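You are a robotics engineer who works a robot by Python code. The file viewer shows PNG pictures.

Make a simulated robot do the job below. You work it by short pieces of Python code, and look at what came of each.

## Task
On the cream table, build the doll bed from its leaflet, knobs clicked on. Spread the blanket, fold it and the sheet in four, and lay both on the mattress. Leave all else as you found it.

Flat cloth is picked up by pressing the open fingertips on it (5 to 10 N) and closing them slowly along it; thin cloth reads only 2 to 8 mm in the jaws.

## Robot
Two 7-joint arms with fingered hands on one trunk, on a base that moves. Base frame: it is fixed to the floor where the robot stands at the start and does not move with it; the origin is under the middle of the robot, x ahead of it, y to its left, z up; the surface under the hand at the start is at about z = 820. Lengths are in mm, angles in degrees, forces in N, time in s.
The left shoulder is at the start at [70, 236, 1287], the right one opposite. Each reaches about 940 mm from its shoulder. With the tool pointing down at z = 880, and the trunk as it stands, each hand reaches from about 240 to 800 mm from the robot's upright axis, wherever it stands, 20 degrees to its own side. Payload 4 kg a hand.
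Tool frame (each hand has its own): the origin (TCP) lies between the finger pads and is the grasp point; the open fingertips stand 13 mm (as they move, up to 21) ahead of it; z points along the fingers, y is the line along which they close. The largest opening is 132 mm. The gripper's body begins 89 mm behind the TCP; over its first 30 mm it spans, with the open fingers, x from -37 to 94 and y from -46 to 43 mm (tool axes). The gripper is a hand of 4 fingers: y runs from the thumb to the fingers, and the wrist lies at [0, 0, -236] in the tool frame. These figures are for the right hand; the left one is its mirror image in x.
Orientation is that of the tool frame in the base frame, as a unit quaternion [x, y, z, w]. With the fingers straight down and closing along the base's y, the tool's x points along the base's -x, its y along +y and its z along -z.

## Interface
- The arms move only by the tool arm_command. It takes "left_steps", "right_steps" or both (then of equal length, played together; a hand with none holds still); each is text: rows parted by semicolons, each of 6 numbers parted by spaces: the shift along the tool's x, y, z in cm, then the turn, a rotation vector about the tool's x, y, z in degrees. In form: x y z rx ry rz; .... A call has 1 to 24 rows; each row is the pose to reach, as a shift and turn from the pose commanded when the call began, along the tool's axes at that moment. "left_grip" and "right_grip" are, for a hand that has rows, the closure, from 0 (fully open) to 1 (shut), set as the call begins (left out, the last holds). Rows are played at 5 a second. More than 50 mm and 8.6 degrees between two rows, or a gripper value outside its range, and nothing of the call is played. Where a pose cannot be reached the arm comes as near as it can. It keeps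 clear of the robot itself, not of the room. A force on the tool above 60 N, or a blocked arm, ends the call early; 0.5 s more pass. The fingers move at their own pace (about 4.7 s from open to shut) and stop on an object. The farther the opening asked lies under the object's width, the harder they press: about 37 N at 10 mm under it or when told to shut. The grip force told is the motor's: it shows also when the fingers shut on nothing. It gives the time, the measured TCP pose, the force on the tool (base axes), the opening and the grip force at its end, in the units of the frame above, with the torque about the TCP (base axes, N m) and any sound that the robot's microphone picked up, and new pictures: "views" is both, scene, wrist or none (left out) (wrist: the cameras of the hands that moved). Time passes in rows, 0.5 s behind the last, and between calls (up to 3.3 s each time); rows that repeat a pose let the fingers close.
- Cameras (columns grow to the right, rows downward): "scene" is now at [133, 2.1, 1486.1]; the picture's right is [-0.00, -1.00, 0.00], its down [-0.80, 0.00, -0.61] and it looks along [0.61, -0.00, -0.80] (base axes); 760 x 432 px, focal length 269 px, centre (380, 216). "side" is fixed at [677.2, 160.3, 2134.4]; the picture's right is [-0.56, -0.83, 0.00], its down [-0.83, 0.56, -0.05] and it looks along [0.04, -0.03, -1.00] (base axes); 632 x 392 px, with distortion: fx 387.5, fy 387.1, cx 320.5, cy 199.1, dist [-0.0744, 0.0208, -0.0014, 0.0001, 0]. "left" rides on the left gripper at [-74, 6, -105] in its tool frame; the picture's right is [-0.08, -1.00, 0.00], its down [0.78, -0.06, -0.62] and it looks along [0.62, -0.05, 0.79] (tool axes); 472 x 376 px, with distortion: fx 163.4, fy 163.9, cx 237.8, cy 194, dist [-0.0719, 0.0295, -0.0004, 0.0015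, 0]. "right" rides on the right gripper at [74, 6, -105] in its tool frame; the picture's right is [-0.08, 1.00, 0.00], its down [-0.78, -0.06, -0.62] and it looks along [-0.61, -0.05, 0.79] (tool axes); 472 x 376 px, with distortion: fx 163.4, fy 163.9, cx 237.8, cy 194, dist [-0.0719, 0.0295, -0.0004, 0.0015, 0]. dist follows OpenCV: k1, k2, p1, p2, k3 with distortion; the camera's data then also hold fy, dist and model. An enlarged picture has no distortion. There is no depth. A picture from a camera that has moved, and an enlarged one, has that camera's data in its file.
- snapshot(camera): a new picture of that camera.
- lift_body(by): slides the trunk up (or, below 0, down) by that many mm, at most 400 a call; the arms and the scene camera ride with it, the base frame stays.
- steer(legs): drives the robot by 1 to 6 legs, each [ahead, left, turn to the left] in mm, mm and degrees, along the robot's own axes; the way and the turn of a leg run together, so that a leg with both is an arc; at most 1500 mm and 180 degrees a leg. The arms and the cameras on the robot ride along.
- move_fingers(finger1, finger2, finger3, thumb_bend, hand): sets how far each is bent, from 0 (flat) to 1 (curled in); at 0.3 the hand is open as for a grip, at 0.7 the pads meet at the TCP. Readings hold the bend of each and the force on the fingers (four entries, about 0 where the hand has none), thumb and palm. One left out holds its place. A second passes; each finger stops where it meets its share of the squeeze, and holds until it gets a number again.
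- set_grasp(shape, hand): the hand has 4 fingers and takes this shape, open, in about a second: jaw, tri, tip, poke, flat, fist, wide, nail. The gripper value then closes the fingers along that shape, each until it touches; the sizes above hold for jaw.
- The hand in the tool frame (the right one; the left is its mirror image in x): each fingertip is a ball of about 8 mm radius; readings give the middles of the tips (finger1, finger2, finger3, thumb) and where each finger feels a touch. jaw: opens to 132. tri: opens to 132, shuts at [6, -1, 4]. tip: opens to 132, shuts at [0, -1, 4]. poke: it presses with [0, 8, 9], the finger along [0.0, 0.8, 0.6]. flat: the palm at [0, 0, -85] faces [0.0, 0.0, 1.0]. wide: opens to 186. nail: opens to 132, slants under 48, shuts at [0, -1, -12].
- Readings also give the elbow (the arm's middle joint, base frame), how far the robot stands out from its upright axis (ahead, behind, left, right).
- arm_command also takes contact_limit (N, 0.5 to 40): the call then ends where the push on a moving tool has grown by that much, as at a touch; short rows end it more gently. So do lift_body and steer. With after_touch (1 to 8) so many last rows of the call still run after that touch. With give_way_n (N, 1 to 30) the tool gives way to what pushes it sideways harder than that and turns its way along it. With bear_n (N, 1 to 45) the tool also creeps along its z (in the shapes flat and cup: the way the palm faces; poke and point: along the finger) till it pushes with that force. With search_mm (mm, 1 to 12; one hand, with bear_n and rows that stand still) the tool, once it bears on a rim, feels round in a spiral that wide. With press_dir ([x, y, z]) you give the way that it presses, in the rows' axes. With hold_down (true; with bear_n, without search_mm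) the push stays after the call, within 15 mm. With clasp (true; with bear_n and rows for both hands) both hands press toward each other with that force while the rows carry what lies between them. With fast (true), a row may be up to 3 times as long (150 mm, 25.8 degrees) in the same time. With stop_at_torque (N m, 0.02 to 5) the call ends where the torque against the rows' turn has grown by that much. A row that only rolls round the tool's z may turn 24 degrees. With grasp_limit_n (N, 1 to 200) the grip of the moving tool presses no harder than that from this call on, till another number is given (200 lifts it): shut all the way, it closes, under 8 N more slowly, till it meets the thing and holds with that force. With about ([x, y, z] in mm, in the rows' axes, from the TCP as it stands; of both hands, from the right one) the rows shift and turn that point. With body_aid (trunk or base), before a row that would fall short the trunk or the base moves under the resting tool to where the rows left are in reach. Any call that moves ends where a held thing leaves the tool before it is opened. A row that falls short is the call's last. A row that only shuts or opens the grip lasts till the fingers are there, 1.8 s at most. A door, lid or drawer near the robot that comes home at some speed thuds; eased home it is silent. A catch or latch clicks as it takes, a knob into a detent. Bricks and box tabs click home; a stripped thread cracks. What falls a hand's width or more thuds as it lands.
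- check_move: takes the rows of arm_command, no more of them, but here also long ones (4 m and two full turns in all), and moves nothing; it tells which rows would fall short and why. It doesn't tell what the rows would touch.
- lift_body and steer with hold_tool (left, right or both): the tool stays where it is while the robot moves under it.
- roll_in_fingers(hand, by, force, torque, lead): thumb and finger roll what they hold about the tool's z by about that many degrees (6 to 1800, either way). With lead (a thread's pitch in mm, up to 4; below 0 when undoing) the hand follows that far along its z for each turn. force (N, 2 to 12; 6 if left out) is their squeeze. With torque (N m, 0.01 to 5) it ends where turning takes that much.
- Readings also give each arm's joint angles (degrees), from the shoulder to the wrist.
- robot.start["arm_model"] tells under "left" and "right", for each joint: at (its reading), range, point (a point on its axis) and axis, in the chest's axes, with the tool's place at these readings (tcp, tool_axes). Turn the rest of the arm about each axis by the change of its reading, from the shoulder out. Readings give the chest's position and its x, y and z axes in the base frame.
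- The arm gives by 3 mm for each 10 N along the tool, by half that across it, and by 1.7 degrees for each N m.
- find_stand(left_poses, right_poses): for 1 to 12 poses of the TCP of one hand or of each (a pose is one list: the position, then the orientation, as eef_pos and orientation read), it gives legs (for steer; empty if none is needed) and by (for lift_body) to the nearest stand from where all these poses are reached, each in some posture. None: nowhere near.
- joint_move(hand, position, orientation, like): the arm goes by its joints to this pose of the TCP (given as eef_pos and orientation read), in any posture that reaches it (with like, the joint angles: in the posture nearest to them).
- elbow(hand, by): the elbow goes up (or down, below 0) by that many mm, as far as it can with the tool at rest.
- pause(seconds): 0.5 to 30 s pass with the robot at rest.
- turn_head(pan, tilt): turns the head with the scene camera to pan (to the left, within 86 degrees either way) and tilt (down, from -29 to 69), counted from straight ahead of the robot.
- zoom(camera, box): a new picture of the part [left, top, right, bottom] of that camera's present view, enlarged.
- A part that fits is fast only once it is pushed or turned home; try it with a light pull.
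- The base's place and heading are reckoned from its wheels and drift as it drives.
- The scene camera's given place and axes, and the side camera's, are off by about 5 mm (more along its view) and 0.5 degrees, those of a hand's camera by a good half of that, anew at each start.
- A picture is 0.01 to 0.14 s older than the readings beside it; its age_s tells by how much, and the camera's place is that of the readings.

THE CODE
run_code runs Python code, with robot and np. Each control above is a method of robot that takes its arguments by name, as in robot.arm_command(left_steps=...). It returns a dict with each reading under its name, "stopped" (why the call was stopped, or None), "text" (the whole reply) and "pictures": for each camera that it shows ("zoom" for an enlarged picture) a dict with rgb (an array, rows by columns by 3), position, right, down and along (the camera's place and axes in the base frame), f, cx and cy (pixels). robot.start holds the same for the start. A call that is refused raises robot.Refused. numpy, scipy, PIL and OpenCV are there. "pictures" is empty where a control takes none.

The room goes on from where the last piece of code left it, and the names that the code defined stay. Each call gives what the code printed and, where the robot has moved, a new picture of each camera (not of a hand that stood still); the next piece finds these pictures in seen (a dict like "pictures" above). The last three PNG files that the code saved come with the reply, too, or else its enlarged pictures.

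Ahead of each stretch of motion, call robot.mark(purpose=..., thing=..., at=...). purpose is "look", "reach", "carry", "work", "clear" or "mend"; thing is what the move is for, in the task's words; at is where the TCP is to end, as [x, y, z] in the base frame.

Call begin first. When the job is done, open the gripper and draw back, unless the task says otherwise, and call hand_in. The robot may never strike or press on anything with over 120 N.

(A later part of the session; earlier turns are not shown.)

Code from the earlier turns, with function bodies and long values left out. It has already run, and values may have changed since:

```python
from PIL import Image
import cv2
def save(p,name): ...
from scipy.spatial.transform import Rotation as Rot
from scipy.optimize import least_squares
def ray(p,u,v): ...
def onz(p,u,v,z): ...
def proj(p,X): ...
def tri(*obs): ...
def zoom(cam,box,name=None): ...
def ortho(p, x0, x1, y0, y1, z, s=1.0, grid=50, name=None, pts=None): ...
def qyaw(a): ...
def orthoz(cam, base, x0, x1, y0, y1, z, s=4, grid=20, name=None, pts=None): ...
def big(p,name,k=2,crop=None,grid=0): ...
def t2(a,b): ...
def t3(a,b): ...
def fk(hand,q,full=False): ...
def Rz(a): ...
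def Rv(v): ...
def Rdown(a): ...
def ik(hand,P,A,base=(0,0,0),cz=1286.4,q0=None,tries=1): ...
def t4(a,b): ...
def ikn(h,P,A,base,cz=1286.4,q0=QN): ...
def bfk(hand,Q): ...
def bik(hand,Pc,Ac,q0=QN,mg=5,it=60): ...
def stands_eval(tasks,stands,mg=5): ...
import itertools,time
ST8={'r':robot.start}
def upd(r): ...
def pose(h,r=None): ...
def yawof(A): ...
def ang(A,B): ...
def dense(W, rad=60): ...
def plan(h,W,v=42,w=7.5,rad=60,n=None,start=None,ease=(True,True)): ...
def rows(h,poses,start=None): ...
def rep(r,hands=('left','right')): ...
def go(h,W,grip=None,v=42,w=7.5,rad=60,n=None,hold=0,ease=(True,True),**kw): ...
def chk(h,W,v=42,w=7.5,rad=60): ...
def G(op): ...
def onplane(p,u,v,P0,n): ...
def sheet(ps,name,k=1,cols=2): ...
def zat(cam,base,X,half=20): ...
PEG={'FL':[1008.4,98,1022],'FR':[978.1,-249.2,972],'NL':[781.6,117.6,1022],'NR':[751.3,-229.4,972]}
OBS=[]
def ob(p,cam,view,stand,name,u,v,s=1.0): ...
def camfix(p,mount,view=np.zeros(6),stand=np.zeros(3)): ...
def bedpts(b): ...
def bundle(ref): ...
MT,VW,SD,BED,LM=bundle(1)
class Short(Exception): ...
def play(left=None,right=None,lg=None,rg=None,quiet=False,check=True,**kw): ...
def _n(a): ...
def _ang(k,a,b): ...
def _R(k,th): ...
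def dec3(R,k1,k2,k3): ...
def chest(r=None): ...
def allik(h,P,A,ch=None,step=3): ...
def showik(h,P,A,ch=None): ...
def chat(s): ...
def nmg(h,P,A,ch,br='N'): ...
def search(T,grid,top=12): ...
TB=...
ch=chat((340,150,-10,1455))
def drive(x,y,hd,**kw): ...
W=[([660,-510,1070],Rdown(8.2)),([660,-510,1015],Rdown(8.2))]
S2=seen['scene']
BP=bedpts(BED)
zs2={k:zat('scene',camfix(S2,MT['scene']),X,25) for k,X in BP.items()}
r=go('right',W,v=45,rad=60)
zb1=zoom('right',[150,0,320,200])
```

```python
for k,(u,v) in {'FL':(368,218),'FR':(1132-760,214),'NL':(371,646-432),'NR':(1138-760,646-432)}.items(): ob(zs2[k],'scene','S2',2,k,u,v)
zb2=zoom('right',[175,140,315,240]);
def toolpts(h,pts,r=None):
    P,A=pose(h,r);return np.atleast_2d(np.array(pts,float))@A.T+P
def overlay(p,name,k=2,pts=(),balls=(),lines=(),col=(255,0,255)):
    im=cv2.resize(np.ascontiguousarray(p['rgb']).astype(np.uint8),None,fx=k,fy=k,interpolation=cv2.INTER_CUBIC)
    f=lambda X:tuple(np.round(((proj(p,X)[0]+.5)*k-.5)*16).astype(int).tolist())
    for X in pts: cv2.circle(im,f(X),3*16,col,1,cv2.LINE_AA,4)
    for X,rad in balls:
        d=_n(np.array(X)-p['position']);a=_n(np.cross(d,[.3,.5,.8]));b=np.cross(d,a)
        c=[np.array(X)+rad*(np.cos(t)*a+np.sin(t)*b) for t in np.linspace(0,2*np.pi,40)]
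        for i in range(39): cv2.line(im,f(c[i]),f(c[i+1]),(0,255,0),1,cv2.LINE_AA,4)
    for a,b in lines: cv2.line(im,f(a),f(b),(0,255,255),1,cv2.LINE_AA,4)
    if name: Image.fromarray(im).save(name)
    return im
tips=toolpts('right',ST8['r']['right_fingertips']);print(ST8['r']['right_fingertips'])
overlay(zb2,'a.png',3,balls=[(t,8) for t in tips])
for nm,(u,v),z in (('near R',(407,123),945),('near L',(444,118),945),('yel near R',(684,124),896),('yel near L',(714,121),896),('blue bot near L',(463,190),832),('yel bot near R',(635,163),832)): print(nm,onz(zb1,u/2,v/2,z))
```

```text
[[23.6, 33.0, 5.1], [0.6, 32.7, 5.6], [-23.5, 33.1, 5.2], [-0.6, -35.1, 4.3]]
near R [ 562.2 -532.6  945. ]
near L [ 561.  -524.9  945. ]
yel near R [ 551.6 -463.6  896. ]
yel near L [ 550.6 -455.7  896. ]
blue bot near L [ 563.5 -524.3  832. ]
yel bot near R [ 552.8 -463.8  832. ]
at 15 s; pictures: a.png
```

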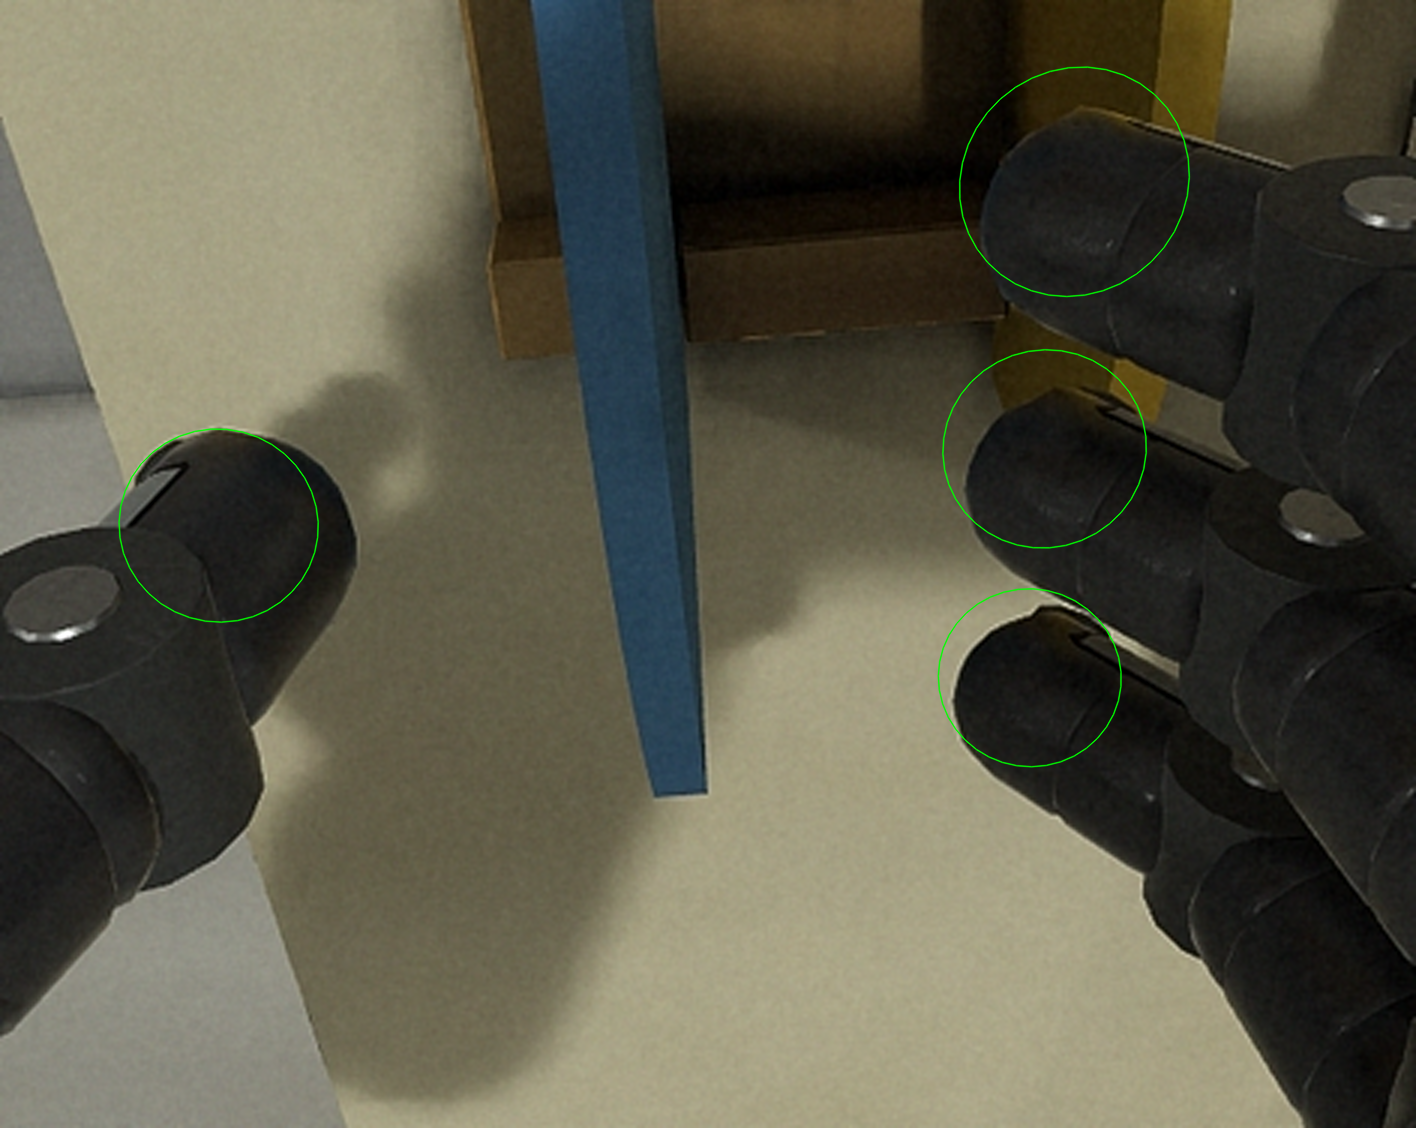

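```python
ob(zb1,'right','R2',2,'blue near top R',407/2,123/2);ob(zb1,'right','R2',2,'blue near top L',444/2,118/2);ob(zb1,'right','R2',2,'yel near top R',684/2,124/2);ob(zb1,'right','R2',2,'yel near top L',714/2,121/2);ob(zb1,'right','R2',2,'blue near bot L',463/2,190/2,2)
ob(zb2,'right','R2',2,'blue far top R',654/3,797/3);ob(zb2,'right','R2',2,'blue far top L',707/3,794/3)
TIPOBS=[(zb2,'right',tips[0],1092/3,215/3),(zb2,'right',tips[1],1067/3,482/3),(zb2,'right',tips[2],1046/3,700/3),(zb2,'right',tips[3],243/3,543/3)]
def bundle(ref):
    cams=['side','scene','left','right'];views=sorted({o[2] for o in OBS if o[1]!='side'});stands=sorted({o[3] for o in OBS}-{ref})
    names=sorted({o[4] for o in OBS}-set(PEG))
    X0=[tri(*[(o[0],o[5],o[6]) for o in OBS if o[4]==n])[0] for n in names]
    x0=np.r_[np.zeros(24+6*len(views)+3*len(stands)),[880,-66,-5,228,348,1022,972],np.ravel(X0)]
    vc={o[2]:o[1] for o in OBS}
    def un(x):
        M={c:x[6*i:6*i+6] for i,c in enumerate(cams)};k=24
        V={v:x[k+6*i:k+6*i+6] for i,v in enumerate(views)};k+=6*len(views)
        S={s:x[k+3*i:k+3*i+3] for i,s in enumerate(stands)};S[ref]=np.zeros(3);k+=3*len(stands)
        b=x[k:k+7];k+=7
        P={n:x[k+3*i:k+3*i+3] for i,n in enumerate(names)};P.update(bedpts(b))
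        return M,V,S,b,P
    def res(x):
        M,V,S,b,P=un(x);r=[];cache={}
        for p,cam,view,st,n,u,v,s in OBS:
            if view not in cache: cache[view]=camfix(p,M[cam],V.get(view,np.zeros(6)),S[st])
            q=dict(cache[view]);q.update(f=p['f'],cx=p['cx'],cy=p['cy'],fy=p.get('fy',p['f']),dist=p.get('dist'));d=(P[n]-q['position'])@q['along']
            r+=list((proj(q,P[n])[0]-[u,v])*d/p['f']/(0.35*s))
        for p,cam,X,u,v in TIPOBS:
            q=camfix(p,M[cam]);d=(X-q['position'])@q['along'];r+=list((proj(q,X)[0]-[u,v])*d/p['f']/[0.6,1.5])
        for c in cams: r+=list(M[c]/([3,3,6,.35,.35,.35] if c in('side','scene') else [1.7,1.7,3,.2,.2,.2]))
        for v in views: r+=list(V[v]/([.7,.7,.7,.05,.05,.05] if vc[v]=='scene' else [2,2,2,.25,.25,.25]))
        for s in stands: r+=list(S[s]/[6,6,.5])
        return np.array(r)
    s=least_squares(res,x0,max_nfev=15);print('cost',s.cost,'n',len(s.fun),'max',np.abs(s.fun).max())
    return un(s.x)
def showb():
    with np.printoptions(precision=2):
        print(MT);print(VW);print(SD);print(BED)
        for k,v in LM.items(): print(k,v)
MT,VW,SD,BED,LM=bundle(2);showb()
q1=camfix(zb1,MT['right']);q2=camfix(zb2,MT['right'])
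zt=LM['blue near top L'][2]-VW['R2'][2]
n_=(onz(q1,407/2,123/2,zt)+onz(q1,444/2,118/2,zt))/2;f_=(onz(q2,654/3,797/3,zt)+onz(q2,707/3,794/3,zt))/2
print(n_,f_,(n_+f_)/2,np.linalg.norm(n_-f_),np.degrees(np.arctan2(*(f_-n_)[[1,0]])))
```

```text
cost 30.42061577716937 n 202 max 2.4145162888835157
{'side': array([ 1.11, -2.16,  2.93,  0.1 ,  0.24, -0.14]), 'scene': array([ -1.28,   3.75, -12.4 ,   0.13,   0.11,  -0.52]), 'left': array([ 0.16,  0.03, -6.07,  0.05,  0.04,  0.07]), 'right': array([-1.46, -1.02,  0.3 ,  0.48, -0.12, -0.06])}
{'L1': array([ 1.66, -0.09,  2.14, -0.11, -0.09, -0.04]), 'R0': array([-1.08, -0.11, -0.23, -0.04,  0.28,  0.04]), 'R1': array([ 0.24, -0.67, -1.51, -0.03,  0.18,  0.02]), 'R2': array([ 1.01,  1.06, -0.2 , -0.04,  0.28, -0.06]), 'S0': array([ 0.1 ,  0.13, -0.27,  0.01, -0.01,  0.01]), 'S1': array([-0.24,  0.09,  0.18,  0.  , -0.  ,  0.01]), 'S2': array([-0.15, -0.13,  0.1 , -0.01,  0.01, -0.01])}
{0: array([ 2.64, -0.09,  0.32]), 1: array([-0.85,  0.15,  0.02]), 2: array([0., 0., 0.])}
[ 881.83  -69.16   -4.52  225.69  345.64 1030.89  980.75]
blue far top L [ 753.45 -495.48  944.51]
blue far top R [ 754.82 -503.03  944.53]
blue near bot L [ 559.16 -526.32  830.97]
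blue near top L [ 559.29 -525.85  944.99]
blue near top R [ 560.4  -533.72  944.75]
ka [695.   306.48 843.28]
kb [710.76 206.52 843.51]
kc [866.05 201.5  844.09]
s1a [656.52 209.65 841.82]
s1d [448.87 166.96 844.76]
s6a [605.21 454.55 842.27]
s6d [398.9  410.86 845.51]
yel near bot L [ 548.12 -457.4   831.33]
yel near top L [ 548.31 -456.81  895.58]
yel near top R [ 549.36 -464.73  895.46]
FL [1007.96   94.22 1030.89]
FR [ 980.69 -250.35  980.75]
NL [ 782.97  112.02 1030.89]
NR [ 755.7  -232.54  980.75]
[ 559.7 -530.7  945.2] [ 754.4 -500.   945.2] [ 657.  -515.4  945.2] 197.04558174455204 8.944979678014288
at 15 s; pictures: none, as the robot has not moved
```

```python
Ab=Rdown(8.9)
robot.mark(purpose='reach',thing='headboard',at=[657,-515,938])
r=go('right',[([657,-515,990],Ab),([657,-515,938],Ab)],grip=G(30),v=25,rad=15)
r=play(right=[pose('right')],rg=1.0)
print(r['right_fingertips'],r['right_finger forces'])
R3=robot.snapshot(camera='right')['pictures']['right']
zb3=zoom('right',[150,0,330,300]);big(zb3,'a.png')
```

```text
right P [ 657.7 -514.   938.2] yaw 9.2 z-axis [0.004, 0.004, -1.0] F [0.0, 0.0, -0.2] T [0.01, -0.01, 0.0] gap 28.8 grip 0.2 q [84, 71, -124, 74, -51, 9, -13] elb [441.0, -430.9, 1424.0]
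t 16.5 stopped: None | right joints allow a turn about the tool's z of: [190.0, -160.0]
right P [ 657.6 -514.1  938.1] yaw 9.2 z-axis [0.002, 0.006, -1.0] F [-0.2, 0.8, 0.0] T [0.09, 0.0, 0.0] gap 6.0 grip 37.4 q [84, 71, -124, 74, -51, 9, -13] elb [441.0, -430.9, 1424.0]
t 18.9 stopped: None | left_mean force: [0.06, 0.14, -0.02] | right_mean force: [-0.07, 0.1, 0.03] | right_touch: [[23.4, 3.8, 4.7], [-0.1, 3.3, 4.9], [-23.3, 3.0, 4.7], [0.0, -4.6, 2.1]] | right joints allow a turn about the tool's z of: [190.0, -160.0]
[[22.9, 8.9, 4.7], [-0.1, 8.9, 5.6], [-23.1, 8.9, 5.1], [-0.5, -11.3, 2.0]] [11.0, 10.9, 10.9, 0.1, 32.0, 0.0]
at 19 s; pictures: scene, right, side, a.png
```

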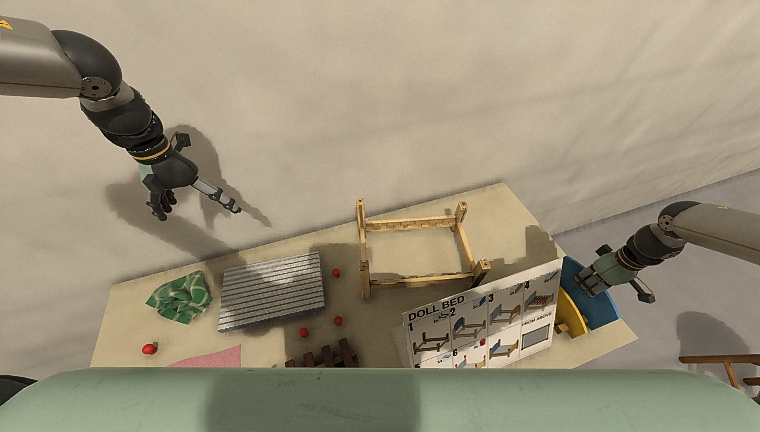

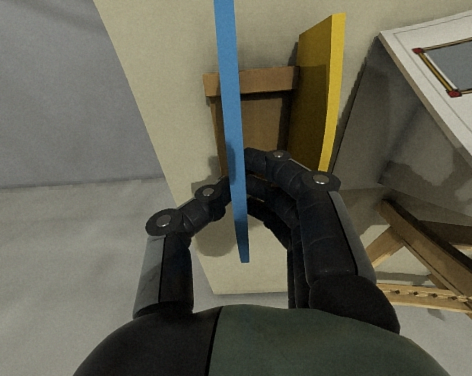

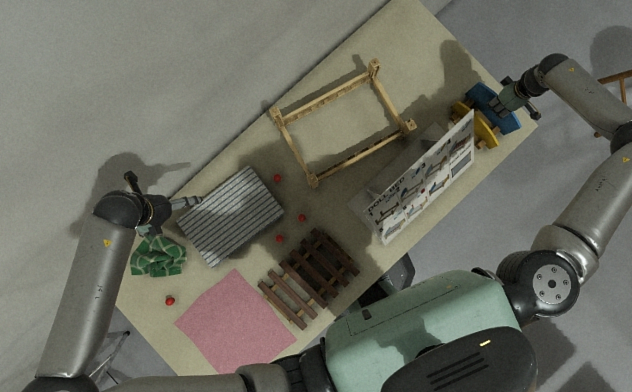

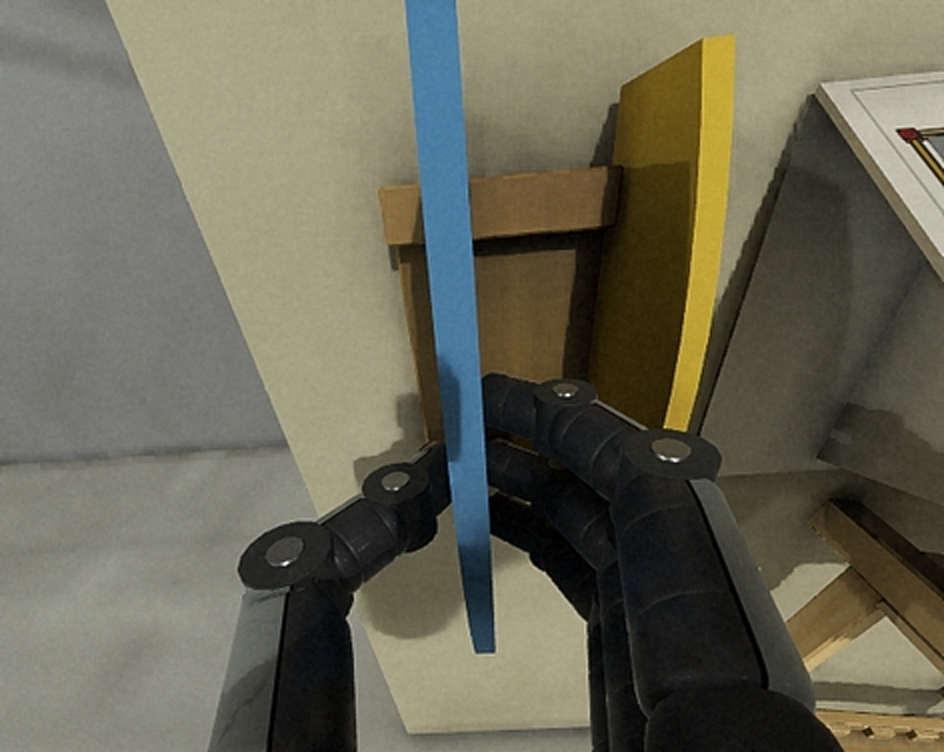

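```python
P,A=pose('right');Ah=Rdown(-4.5)
robot.mark(purpose='carry',thing='headboard',at=[895,103,1000])
W=[(P+[0,0,70],A),([850,-490,1130],Rdown(4)),([885,-200,1165],Rdown(-2)),([895.5,103.5,1165],Ah),([895.5,103.5,1145],Ah)]
ps=plan('right',W,v=48,rad=[30,110,100,15]);print(len(ps))
ps=[(P+[0,0,12],A)]+ps
for p,a in ps: print(p,end=' ')
r=play(right=ps)
print(r['right_fingertips'],r['right_finger forces'])
```

```text
20
[ 657.6 -514.1  950.1] [ 657.6 -514.1  961.7] [ 665.5 -513.1 1007.3] [ 701.9 -508.5 1036.2] [ 741.5 -503.6 1061.3] [ 780.9 -496.8 1086.3] [ 817.  -478.2 1109.8] [ 844.4 -445.2 1128.5] [ 859.7 -402.3 1140. ] [ 866.2 -356.1 1146.2] [ 871.8 -309.6 1151.8] [ 877.1 -263.  1157. ] [ 881.5 -216.3 1160.9] [ 885.  -169.3 1163.6] [ 887.6 -122.3 1164.8] [ 889.3  -75.2 1165. ] [ 890.9  -28.  1165. ] [ 892.6   19.1 1165. ] [ 894.2   66.2 1165. ] [ 895.4  100.4 1160.8] [ 895.5  103.5 1145. ] right P [ 896.3  103.8 1143.7] yaw -4.5 z-axis [0.004, -0.004, -1.0] F [-0.1, 0.0, -1.4] T [0.0, -0.02, -0.01] gap 6.2 grip 37.2 q [104, -3, -112, 73, -72, 20, 71] elb [703.9, -106.1, 1528.9]
t 24.3 stopped: None | right_touch: [[23.0, 4.8, 4.1], [0.2, 4.5, 4.2], [-23.2, 3.0, 4.4], [0.1, -3.8, 2.8]] | right joints allow a turn about the tool's z of: [100.0, -270.0]
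[[22.9, 8.9, 4.7], [-0.1, 8.9, 5.6], [-23.1, 8.9, 5.1], [-0.4, -10.4, 2.3]] [11.4, 11.5, 11.6, 0.1, 34.1, 0.0]
at 24 s; pictures: scene, right, side
```

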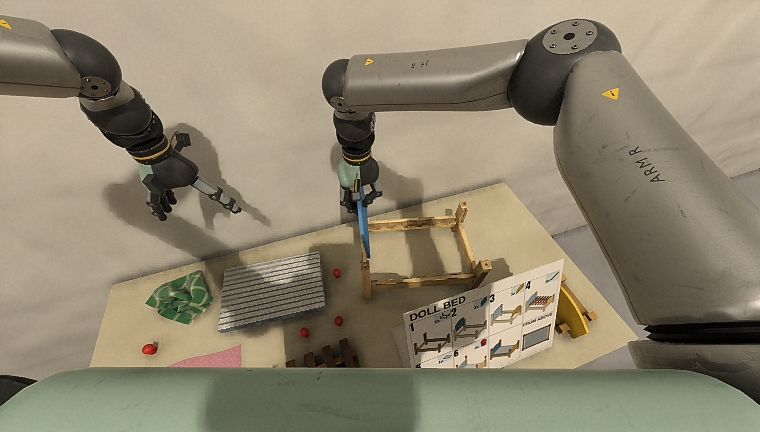

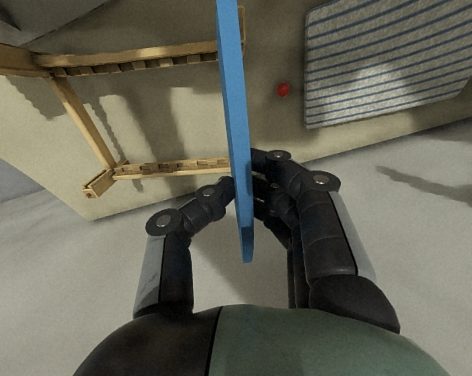

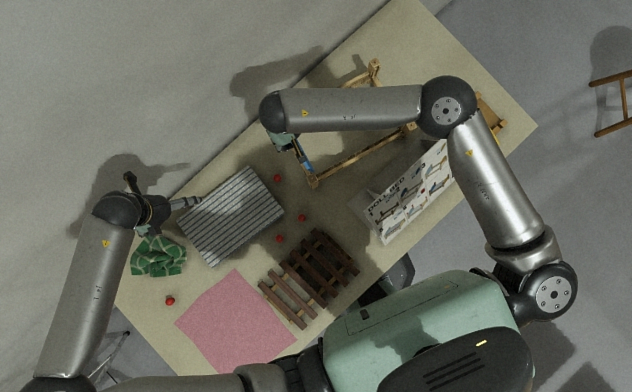

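```python
h1=zoom('scene',[325,180,405,280]);big(h1,'a.png',3,crop=(230,0,530,432))
h2=zoom('right',[160,0,320,130]);big(h2,'b.png',2)
h3=zoom('right',[170,150,320,275]);big(h3,'c.png',2)
h4=zoom('left',[330,0,472,190]);h5=zoom('side',[270,125,345,195])
```

```text
at 24 s; pictures: a.png, b.png, c.png
```

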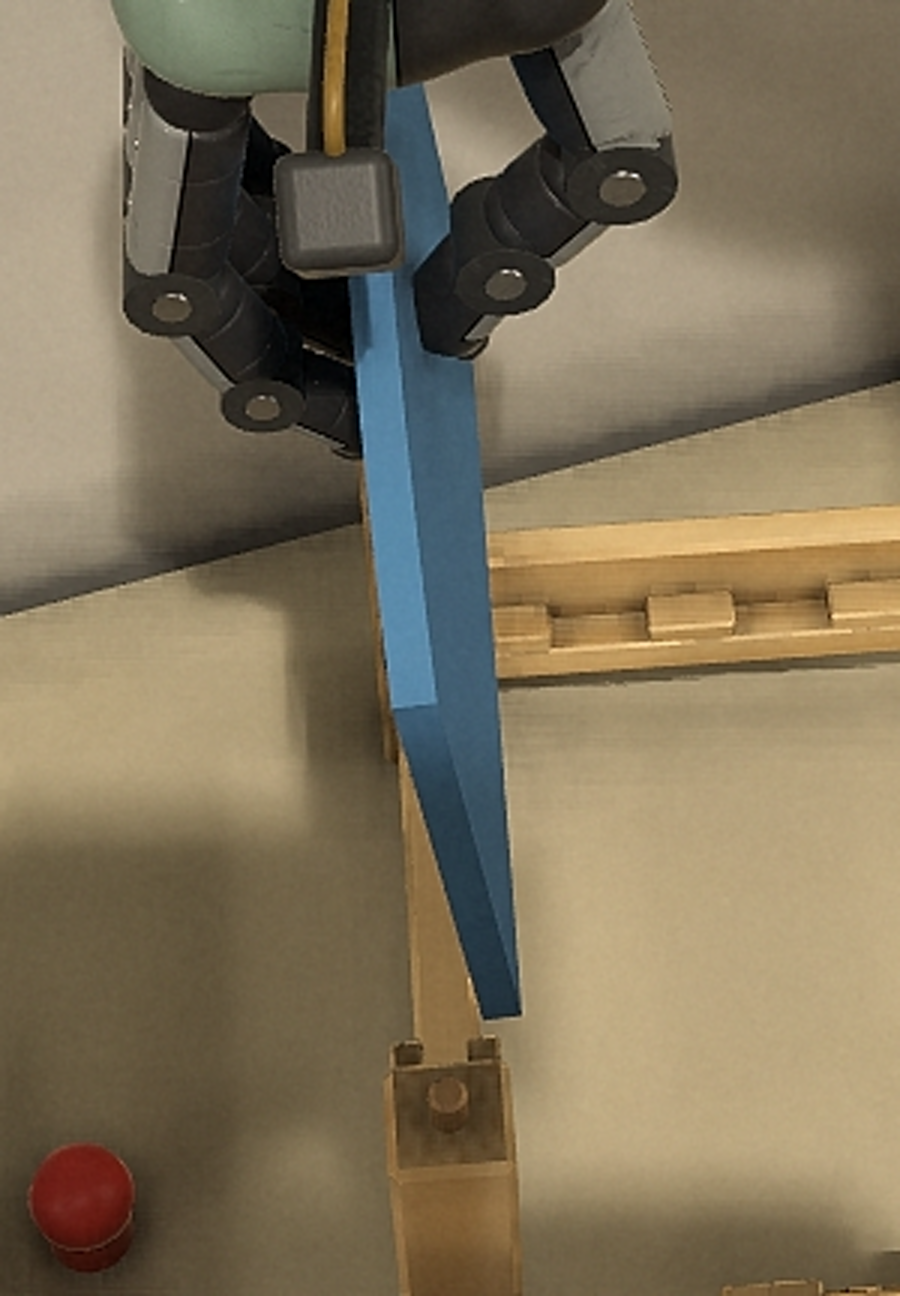

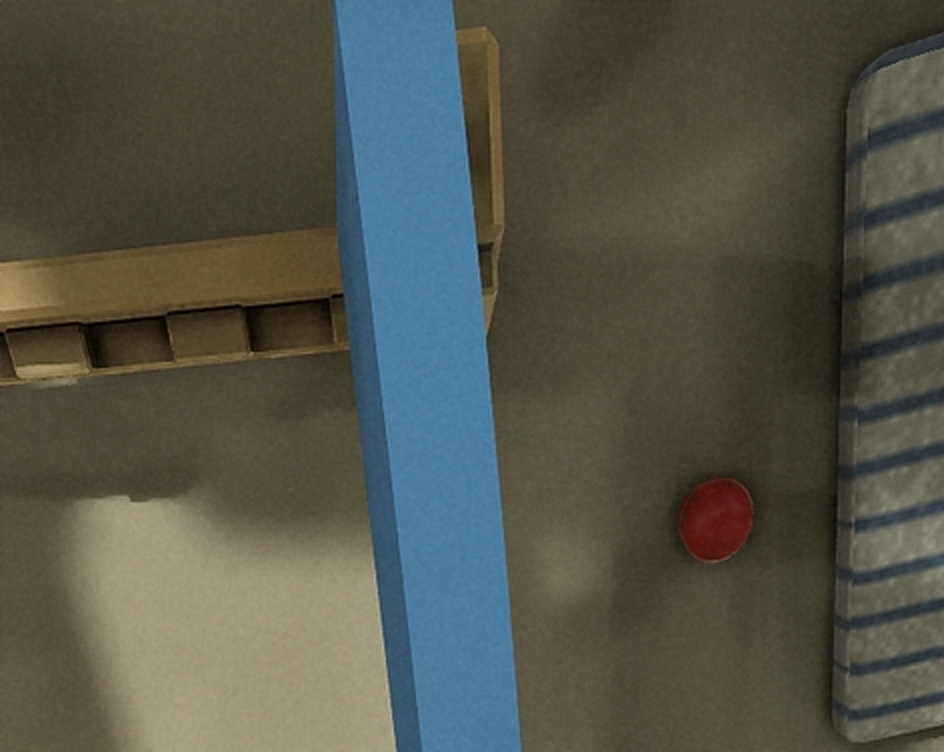

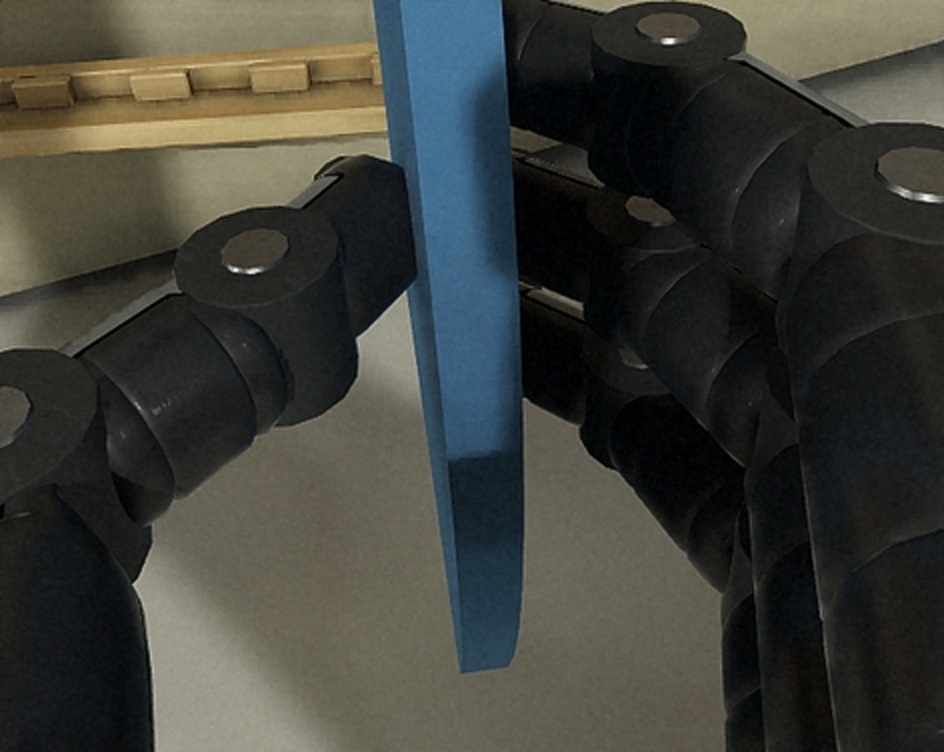

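```python
big(h4,'a.png');big(h5,'b.png')
```

```text
at 24 s; pictures: a.png, b.png
```

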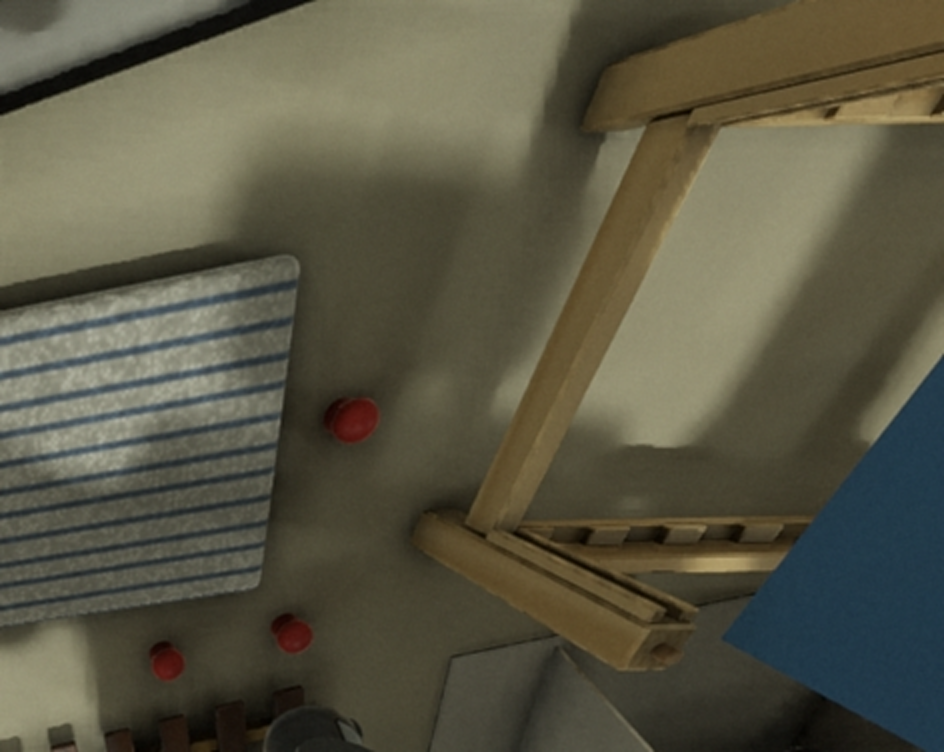

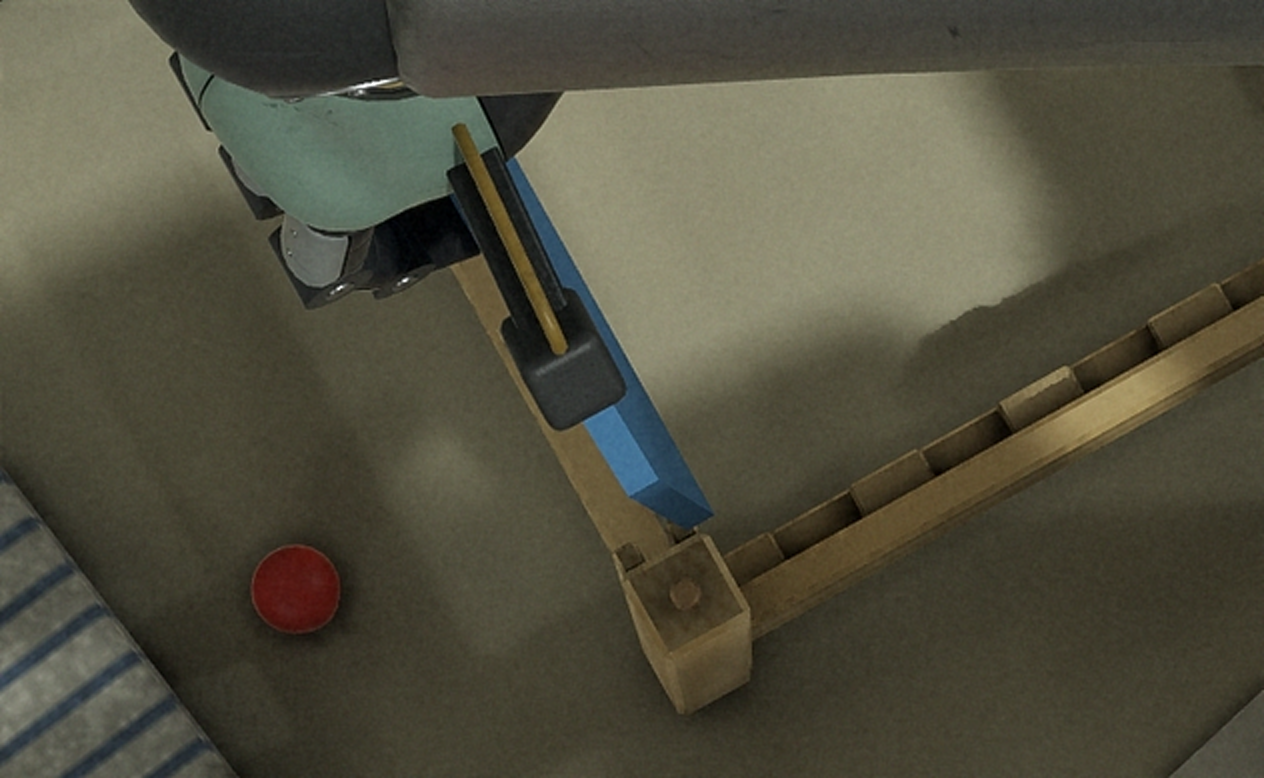

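```python
def fixcam(p,cam,stand=None):
    st=np.zeros(3) if stand is None else SD[stand]
    return camfix(p,MT[cam],np.zeros(6),st)
def pin(q,X,u,v):
    # shift the picture's centre so that landmark X falls on (u,v)
    d=np.array([u,v])-proj(q,X)[0];dist=(np.array(X)-q['position'])@q['along'];print('   pin offset mm',np.round(d*dist/q['f'],2))
    q=dict(q);q['cx']+=d[0];q['cy']+=d[1];return q
def fitpose(obs,P0,R0,prior=None,verbose=True):
    # obs: (cam, model point, u, v, sigma mm) or (cam,(model a, model b),u,v,sigma) for a point on an edge
    def res(x):
        R=Rv(x[3:])@R0;P=P0+x[:3];r=[]
        for q,M,u,v,s in obs:
            M=np.array(M,float)
            if M.ndim==1:
                X=P+R@M;d=(X-q['position'])@q['along'];r+=list((proj(q,X)[0]-[u,v])*d/q['f']/s)
            else:
                o,dd=ray(q,u,v);a=P+R@M[0];b=P+R@M[1];nn=_n(np.cross(dd,b-a));r.append((a-o)@nn/s)
        r+=list(x/(prior if prior is not None else np.array([30,30,30,20,20,20.])))
        return np.array(r)
    s=least_squares(res,np.zeros(6))
    if verbose:
        with np.printoptions(precision=2): print('res',s.fun[:-6],'sd',np.sqrt(np.diag(np.linalg.inv(s.jac.T@s.jac))))
    return P0+s.x[:3],Rv(s.x[3:])@R0
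c1=lambda u,v:((u+.5)/3-.5+230,(v+.5)/3-.5)
k2=lambda u,v:((u+.5)/2-.5,(v+.5)/2-.5)
qs=pin(fixcam(h1,'scene'),LM['NL'],*c1(448,1097));qd_=pin(fixcam(h5,'side',0),LM['NL'],*k2(685,595));ql=pin(fixcam(h4,'left'),LM['NL'],*k2(674,656))
qr=fixcam(h3,'right');qr2=pin(fixcam(h2,'right'),LM['kc'],*k2(716,520))
Lb,Hb=98.4,114
obs=[(qs,[-Lb,4,Hb],*c1(392,709),.3),(qs,[-Lb,-4,Hb],*c1(436,704),.3),(qs,[-Lb,4,0],*c1(485,1019),.3),(qs,[-Lb,-4,0],*c1(522,1016),.3),(qs,[[-Lb,-4,0],[Lb,-4,0]],*c1(473,375),.3),(qs,[[Lb,-4,Hb],[Lb,-4,0]],*c1(436,160),.3),
(qd_,[-Lb,4,Hb],*k2(630,496),.5),(qd_,[-Lb,-4,Hb],*k2(658,480),.5),(qd_,[-Lb,-4,0],*k2(714,514),.4),(ql,[-Lb,4,0],*k2(722,637),.7),(qr,[Lb,-4,Hb],*k2(462,673),1.5),(qr,[Lb,4,Hb],*k2(510,666),1.5)]
Pb,Rb=fitpose(obs,np.array([895,95,1038.]),Rz(-4.5))
Ch=(LM['FL']+LM['NL'])/2;Rbed=Rz(BED[2])
print('board bottom centre',Pb,'in bed axes',Rbed.T@(Pb-Ch),'rot',np.round(np.degrees(Rot.from_matrix(Rbed.T@Rb).as_rotvec()),2))
P,A=pose('right');print('in tool',A.T@(Pb-P))
print('strip tops',[ (Rbed.T@(tri((qs,*c1(*a)),(qd_,*k2(*b)))[0]-LM['NL'])) for a,b in (((407,1051),(628,555)),((484,1048),(682,530)))])
```

```text
pin offset mm [-0.5  0. ]
   pin offset mm [-0.5  0.5]
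   pin offset mm [-5.3 -0.8]
   pin offset mm [-0.2  3.7]
res [ 0.04  0.49  0.6  -0.2  -0.62  0.11  0.87 -1.42 -0.95 -0.71 -1.03  0.95 -0.07  0.32  0.09  0.91  0.73 -0.32 -0.09 -1.57 -0.94 -1.45] sd [0.27 0.16 0.5  0.12 0.13 0.08]
board bottom centre [ 893.6   91.  1036.8] in bed axes [ -0.9 -12.2   5.9] rot [-6.5  0.5  0.1]
in tool [  2.2 -12.6 107. ]
strip tops [array([ 17.5,   7.7, -12.1]), array([ 16.3,  -8. , -11.1])]
at 24 s; pictures: none, as the robot has not moved
```

```python
def hand_for(Pt,Rt,off):
    # off = (object position in tool, object axes in tool)
    A=Rt@off[1].T;return np.array(Pt)-A@off[0],A
def inhand(h,Pb,Rb):
    P,A=pose(h);return (A.T@(Pb-P),A.T@Rb)
off=inhand('right',Pb,Rb)
T1=hand_for([Ch[0],Ch[1],1027],Rbed,off);print(T1[0])
r=go('right',[T1],n=3,hold=1)
h1=zoom('scene',[325,180,405,280]);big(h1,'a.png',3,crop=(230,0,530,432))
h5=zoom('side',[270,125,345,195]);big(h5,'b.png')
h2=zoom('right',[160,0,330,280]);big(h2,'c.png',3)
```

```text
[ 896.4  103.7 1134.7]
right P [ 896.   102.8 1134.8] yaw -4.5 z-axis [0.012, 0.109, -0.994] F [-0.1, -0.1, -1.8] T [0.04, -0.01, 0.0] gap 6.2 grip 36.5 q [102, 4, -110, 78, -67, 17, 71] elb [703.0, -143.9, 1516.1]
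t 25.9 stopped: None | right_touch: [[23.1, 4.1, 4.1], [-0.5, 3.8, 4.6], [-23.0, 3.3, 3.1], [-0.3, -3.7, 2.9]] | right joints allow a turn about the tool's z of: [110.0, -270.0]
at 26 s; pictures: scene, right, side, a.png, b.png, c.png
```

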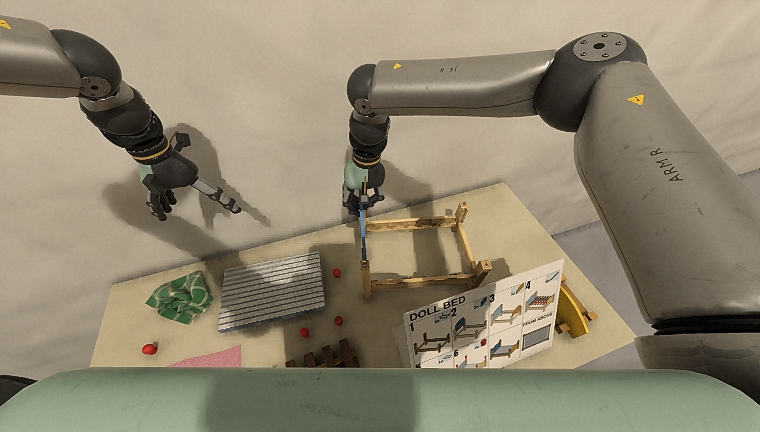

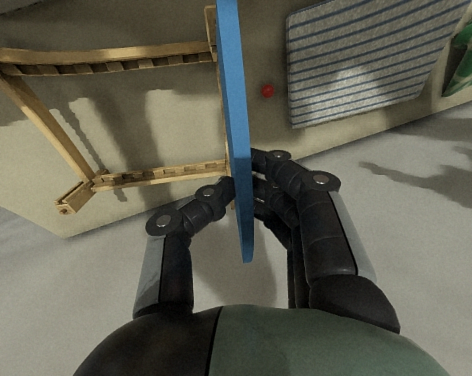

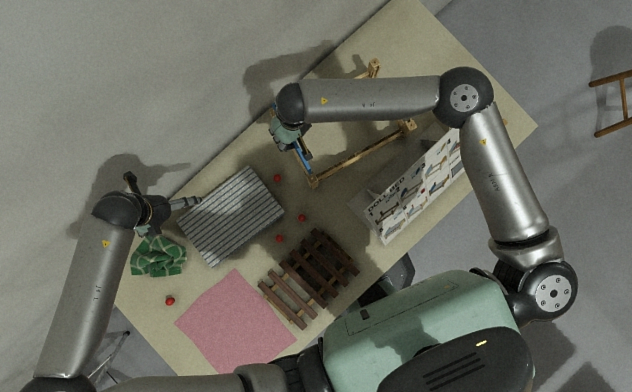

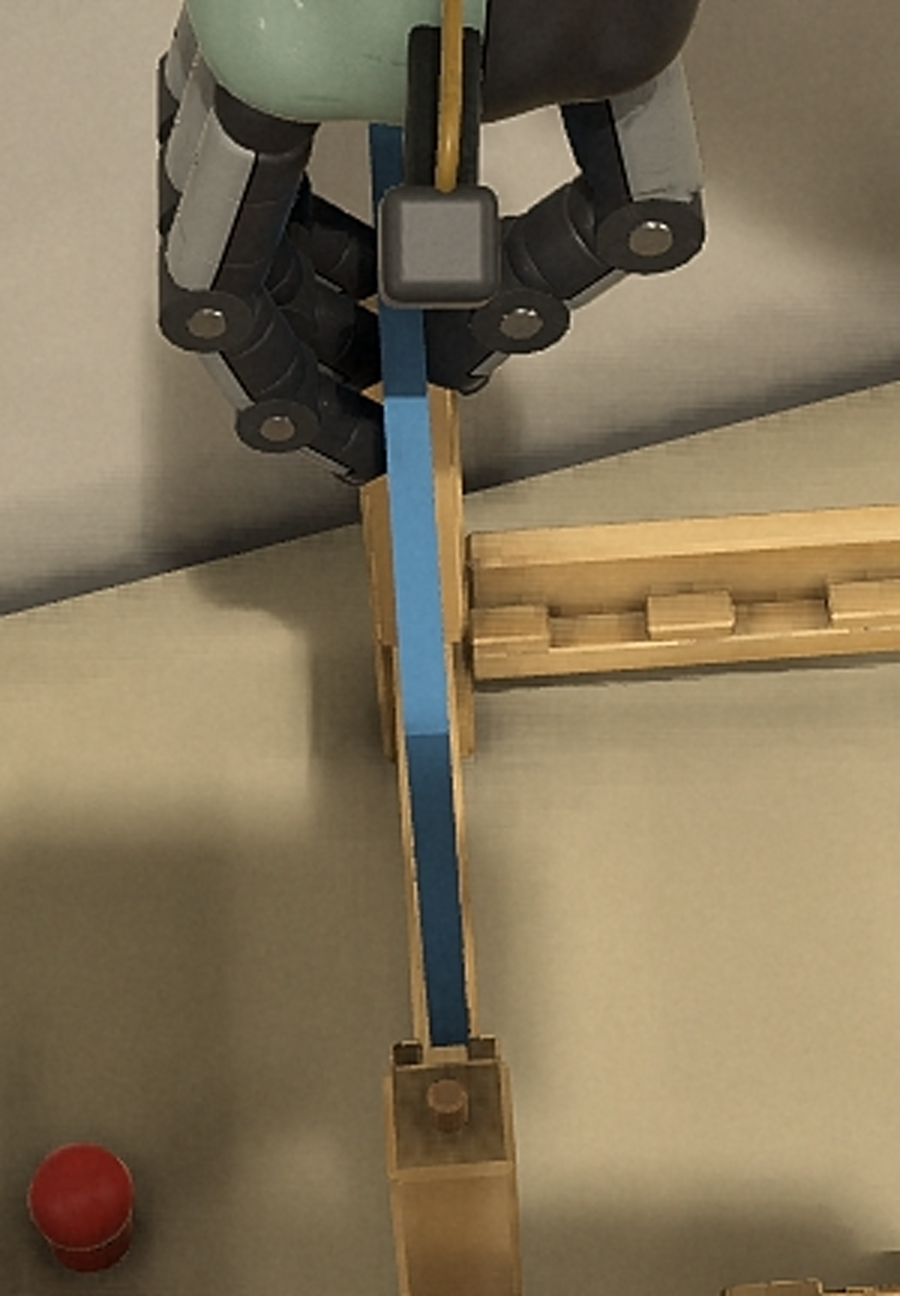

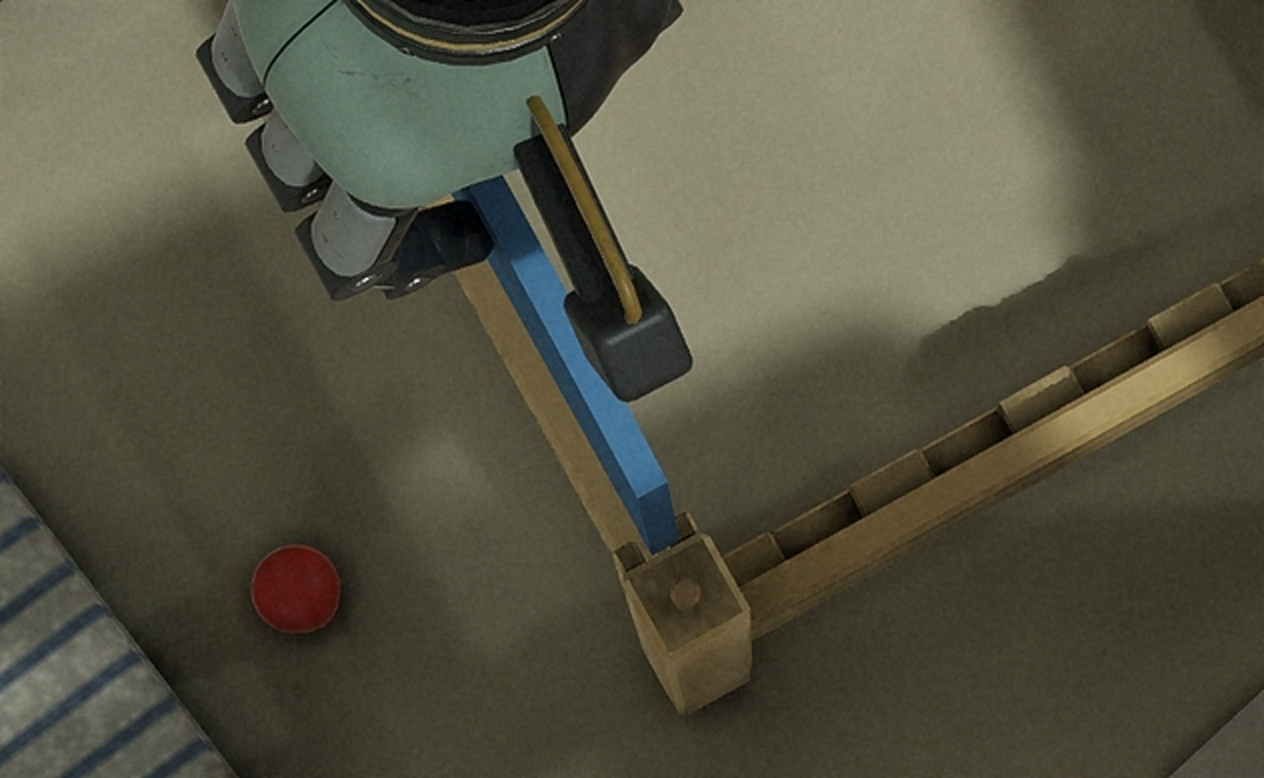

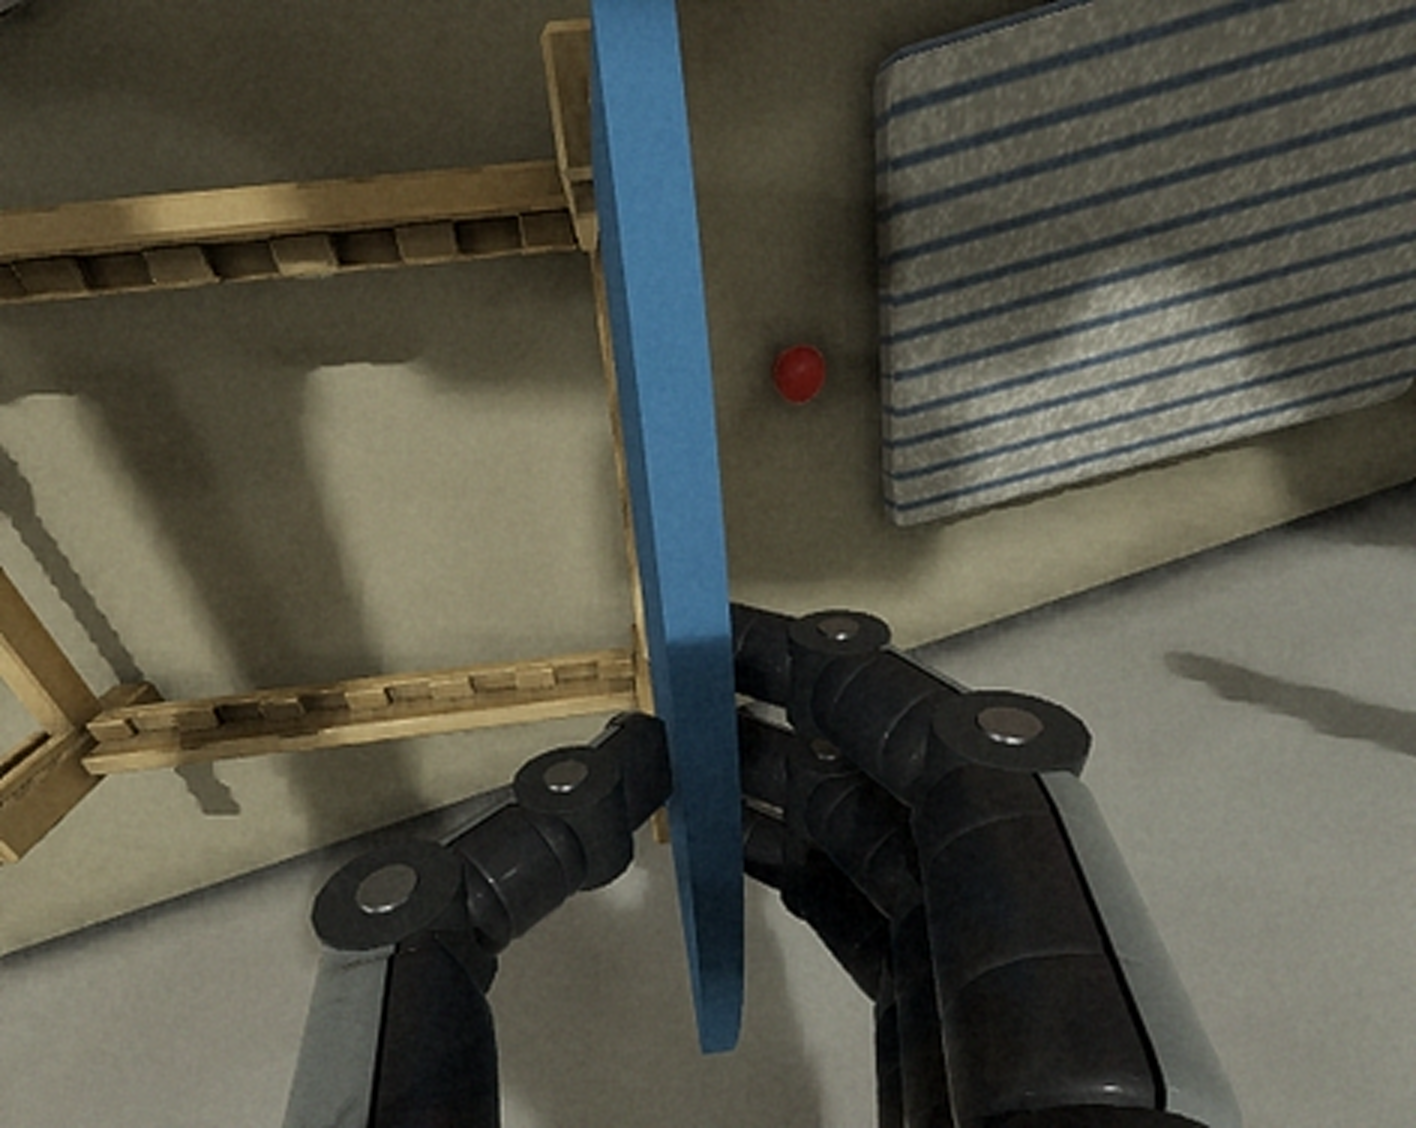

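```python
P,A=pose('right');P1=P+Rbed@[0.3,0.8,0]
robot.mark(purpose='carry',thing='headboard',at=(P1+[0,0,-138]).tolist())
ps=[(P1+[0,0,-d],A) for d in (2,5,8,11,15,20,30,45,60,75,90,105,118,126,131,135,139,143,147)]
r=play(right=ps,contact_limit=5)
h1=zoom('scene',[325,180,405,300]);big(h1,'a.png',3,crop=(230,0,530,432))
h5=zoom('side',[260,95,345,195]);big(h5,'b.png')
```

```text
right P [ 896.5  104.  1000.3] yaw -4.5 z-axis [0.012, 0.109, -0.994] F [-0.8, -0.2, 0.0] T [0.0, -0.05, 0.03] gap 4.8 grip 37.0 q [89, -1, -119, 68, -57, 11, 67] elb [710.0, -119.9, 1436.0]
t 32.6 stopped: stopped in row 18 (right hand): the force on the tool changed by as much as was asked; the commanded pose now lies on the row's line, as far along as the tool got | right_touch: [[22.9, 3.7, 4.6], [0.0, 4.1, 4.5], [-23.1, 4.2, 3.9], [0.5, -3.5, 3.1]] | right joints allow a turn about the tool's z of: [120.0, -260.0] | stopped in row 18 (right hand): the force on the tool changed by as much as was asked; the commanded pose now lies on the row's line, as far along as the tool got
at 33 s; pictures: scene, right, side, a.png, b.png
```

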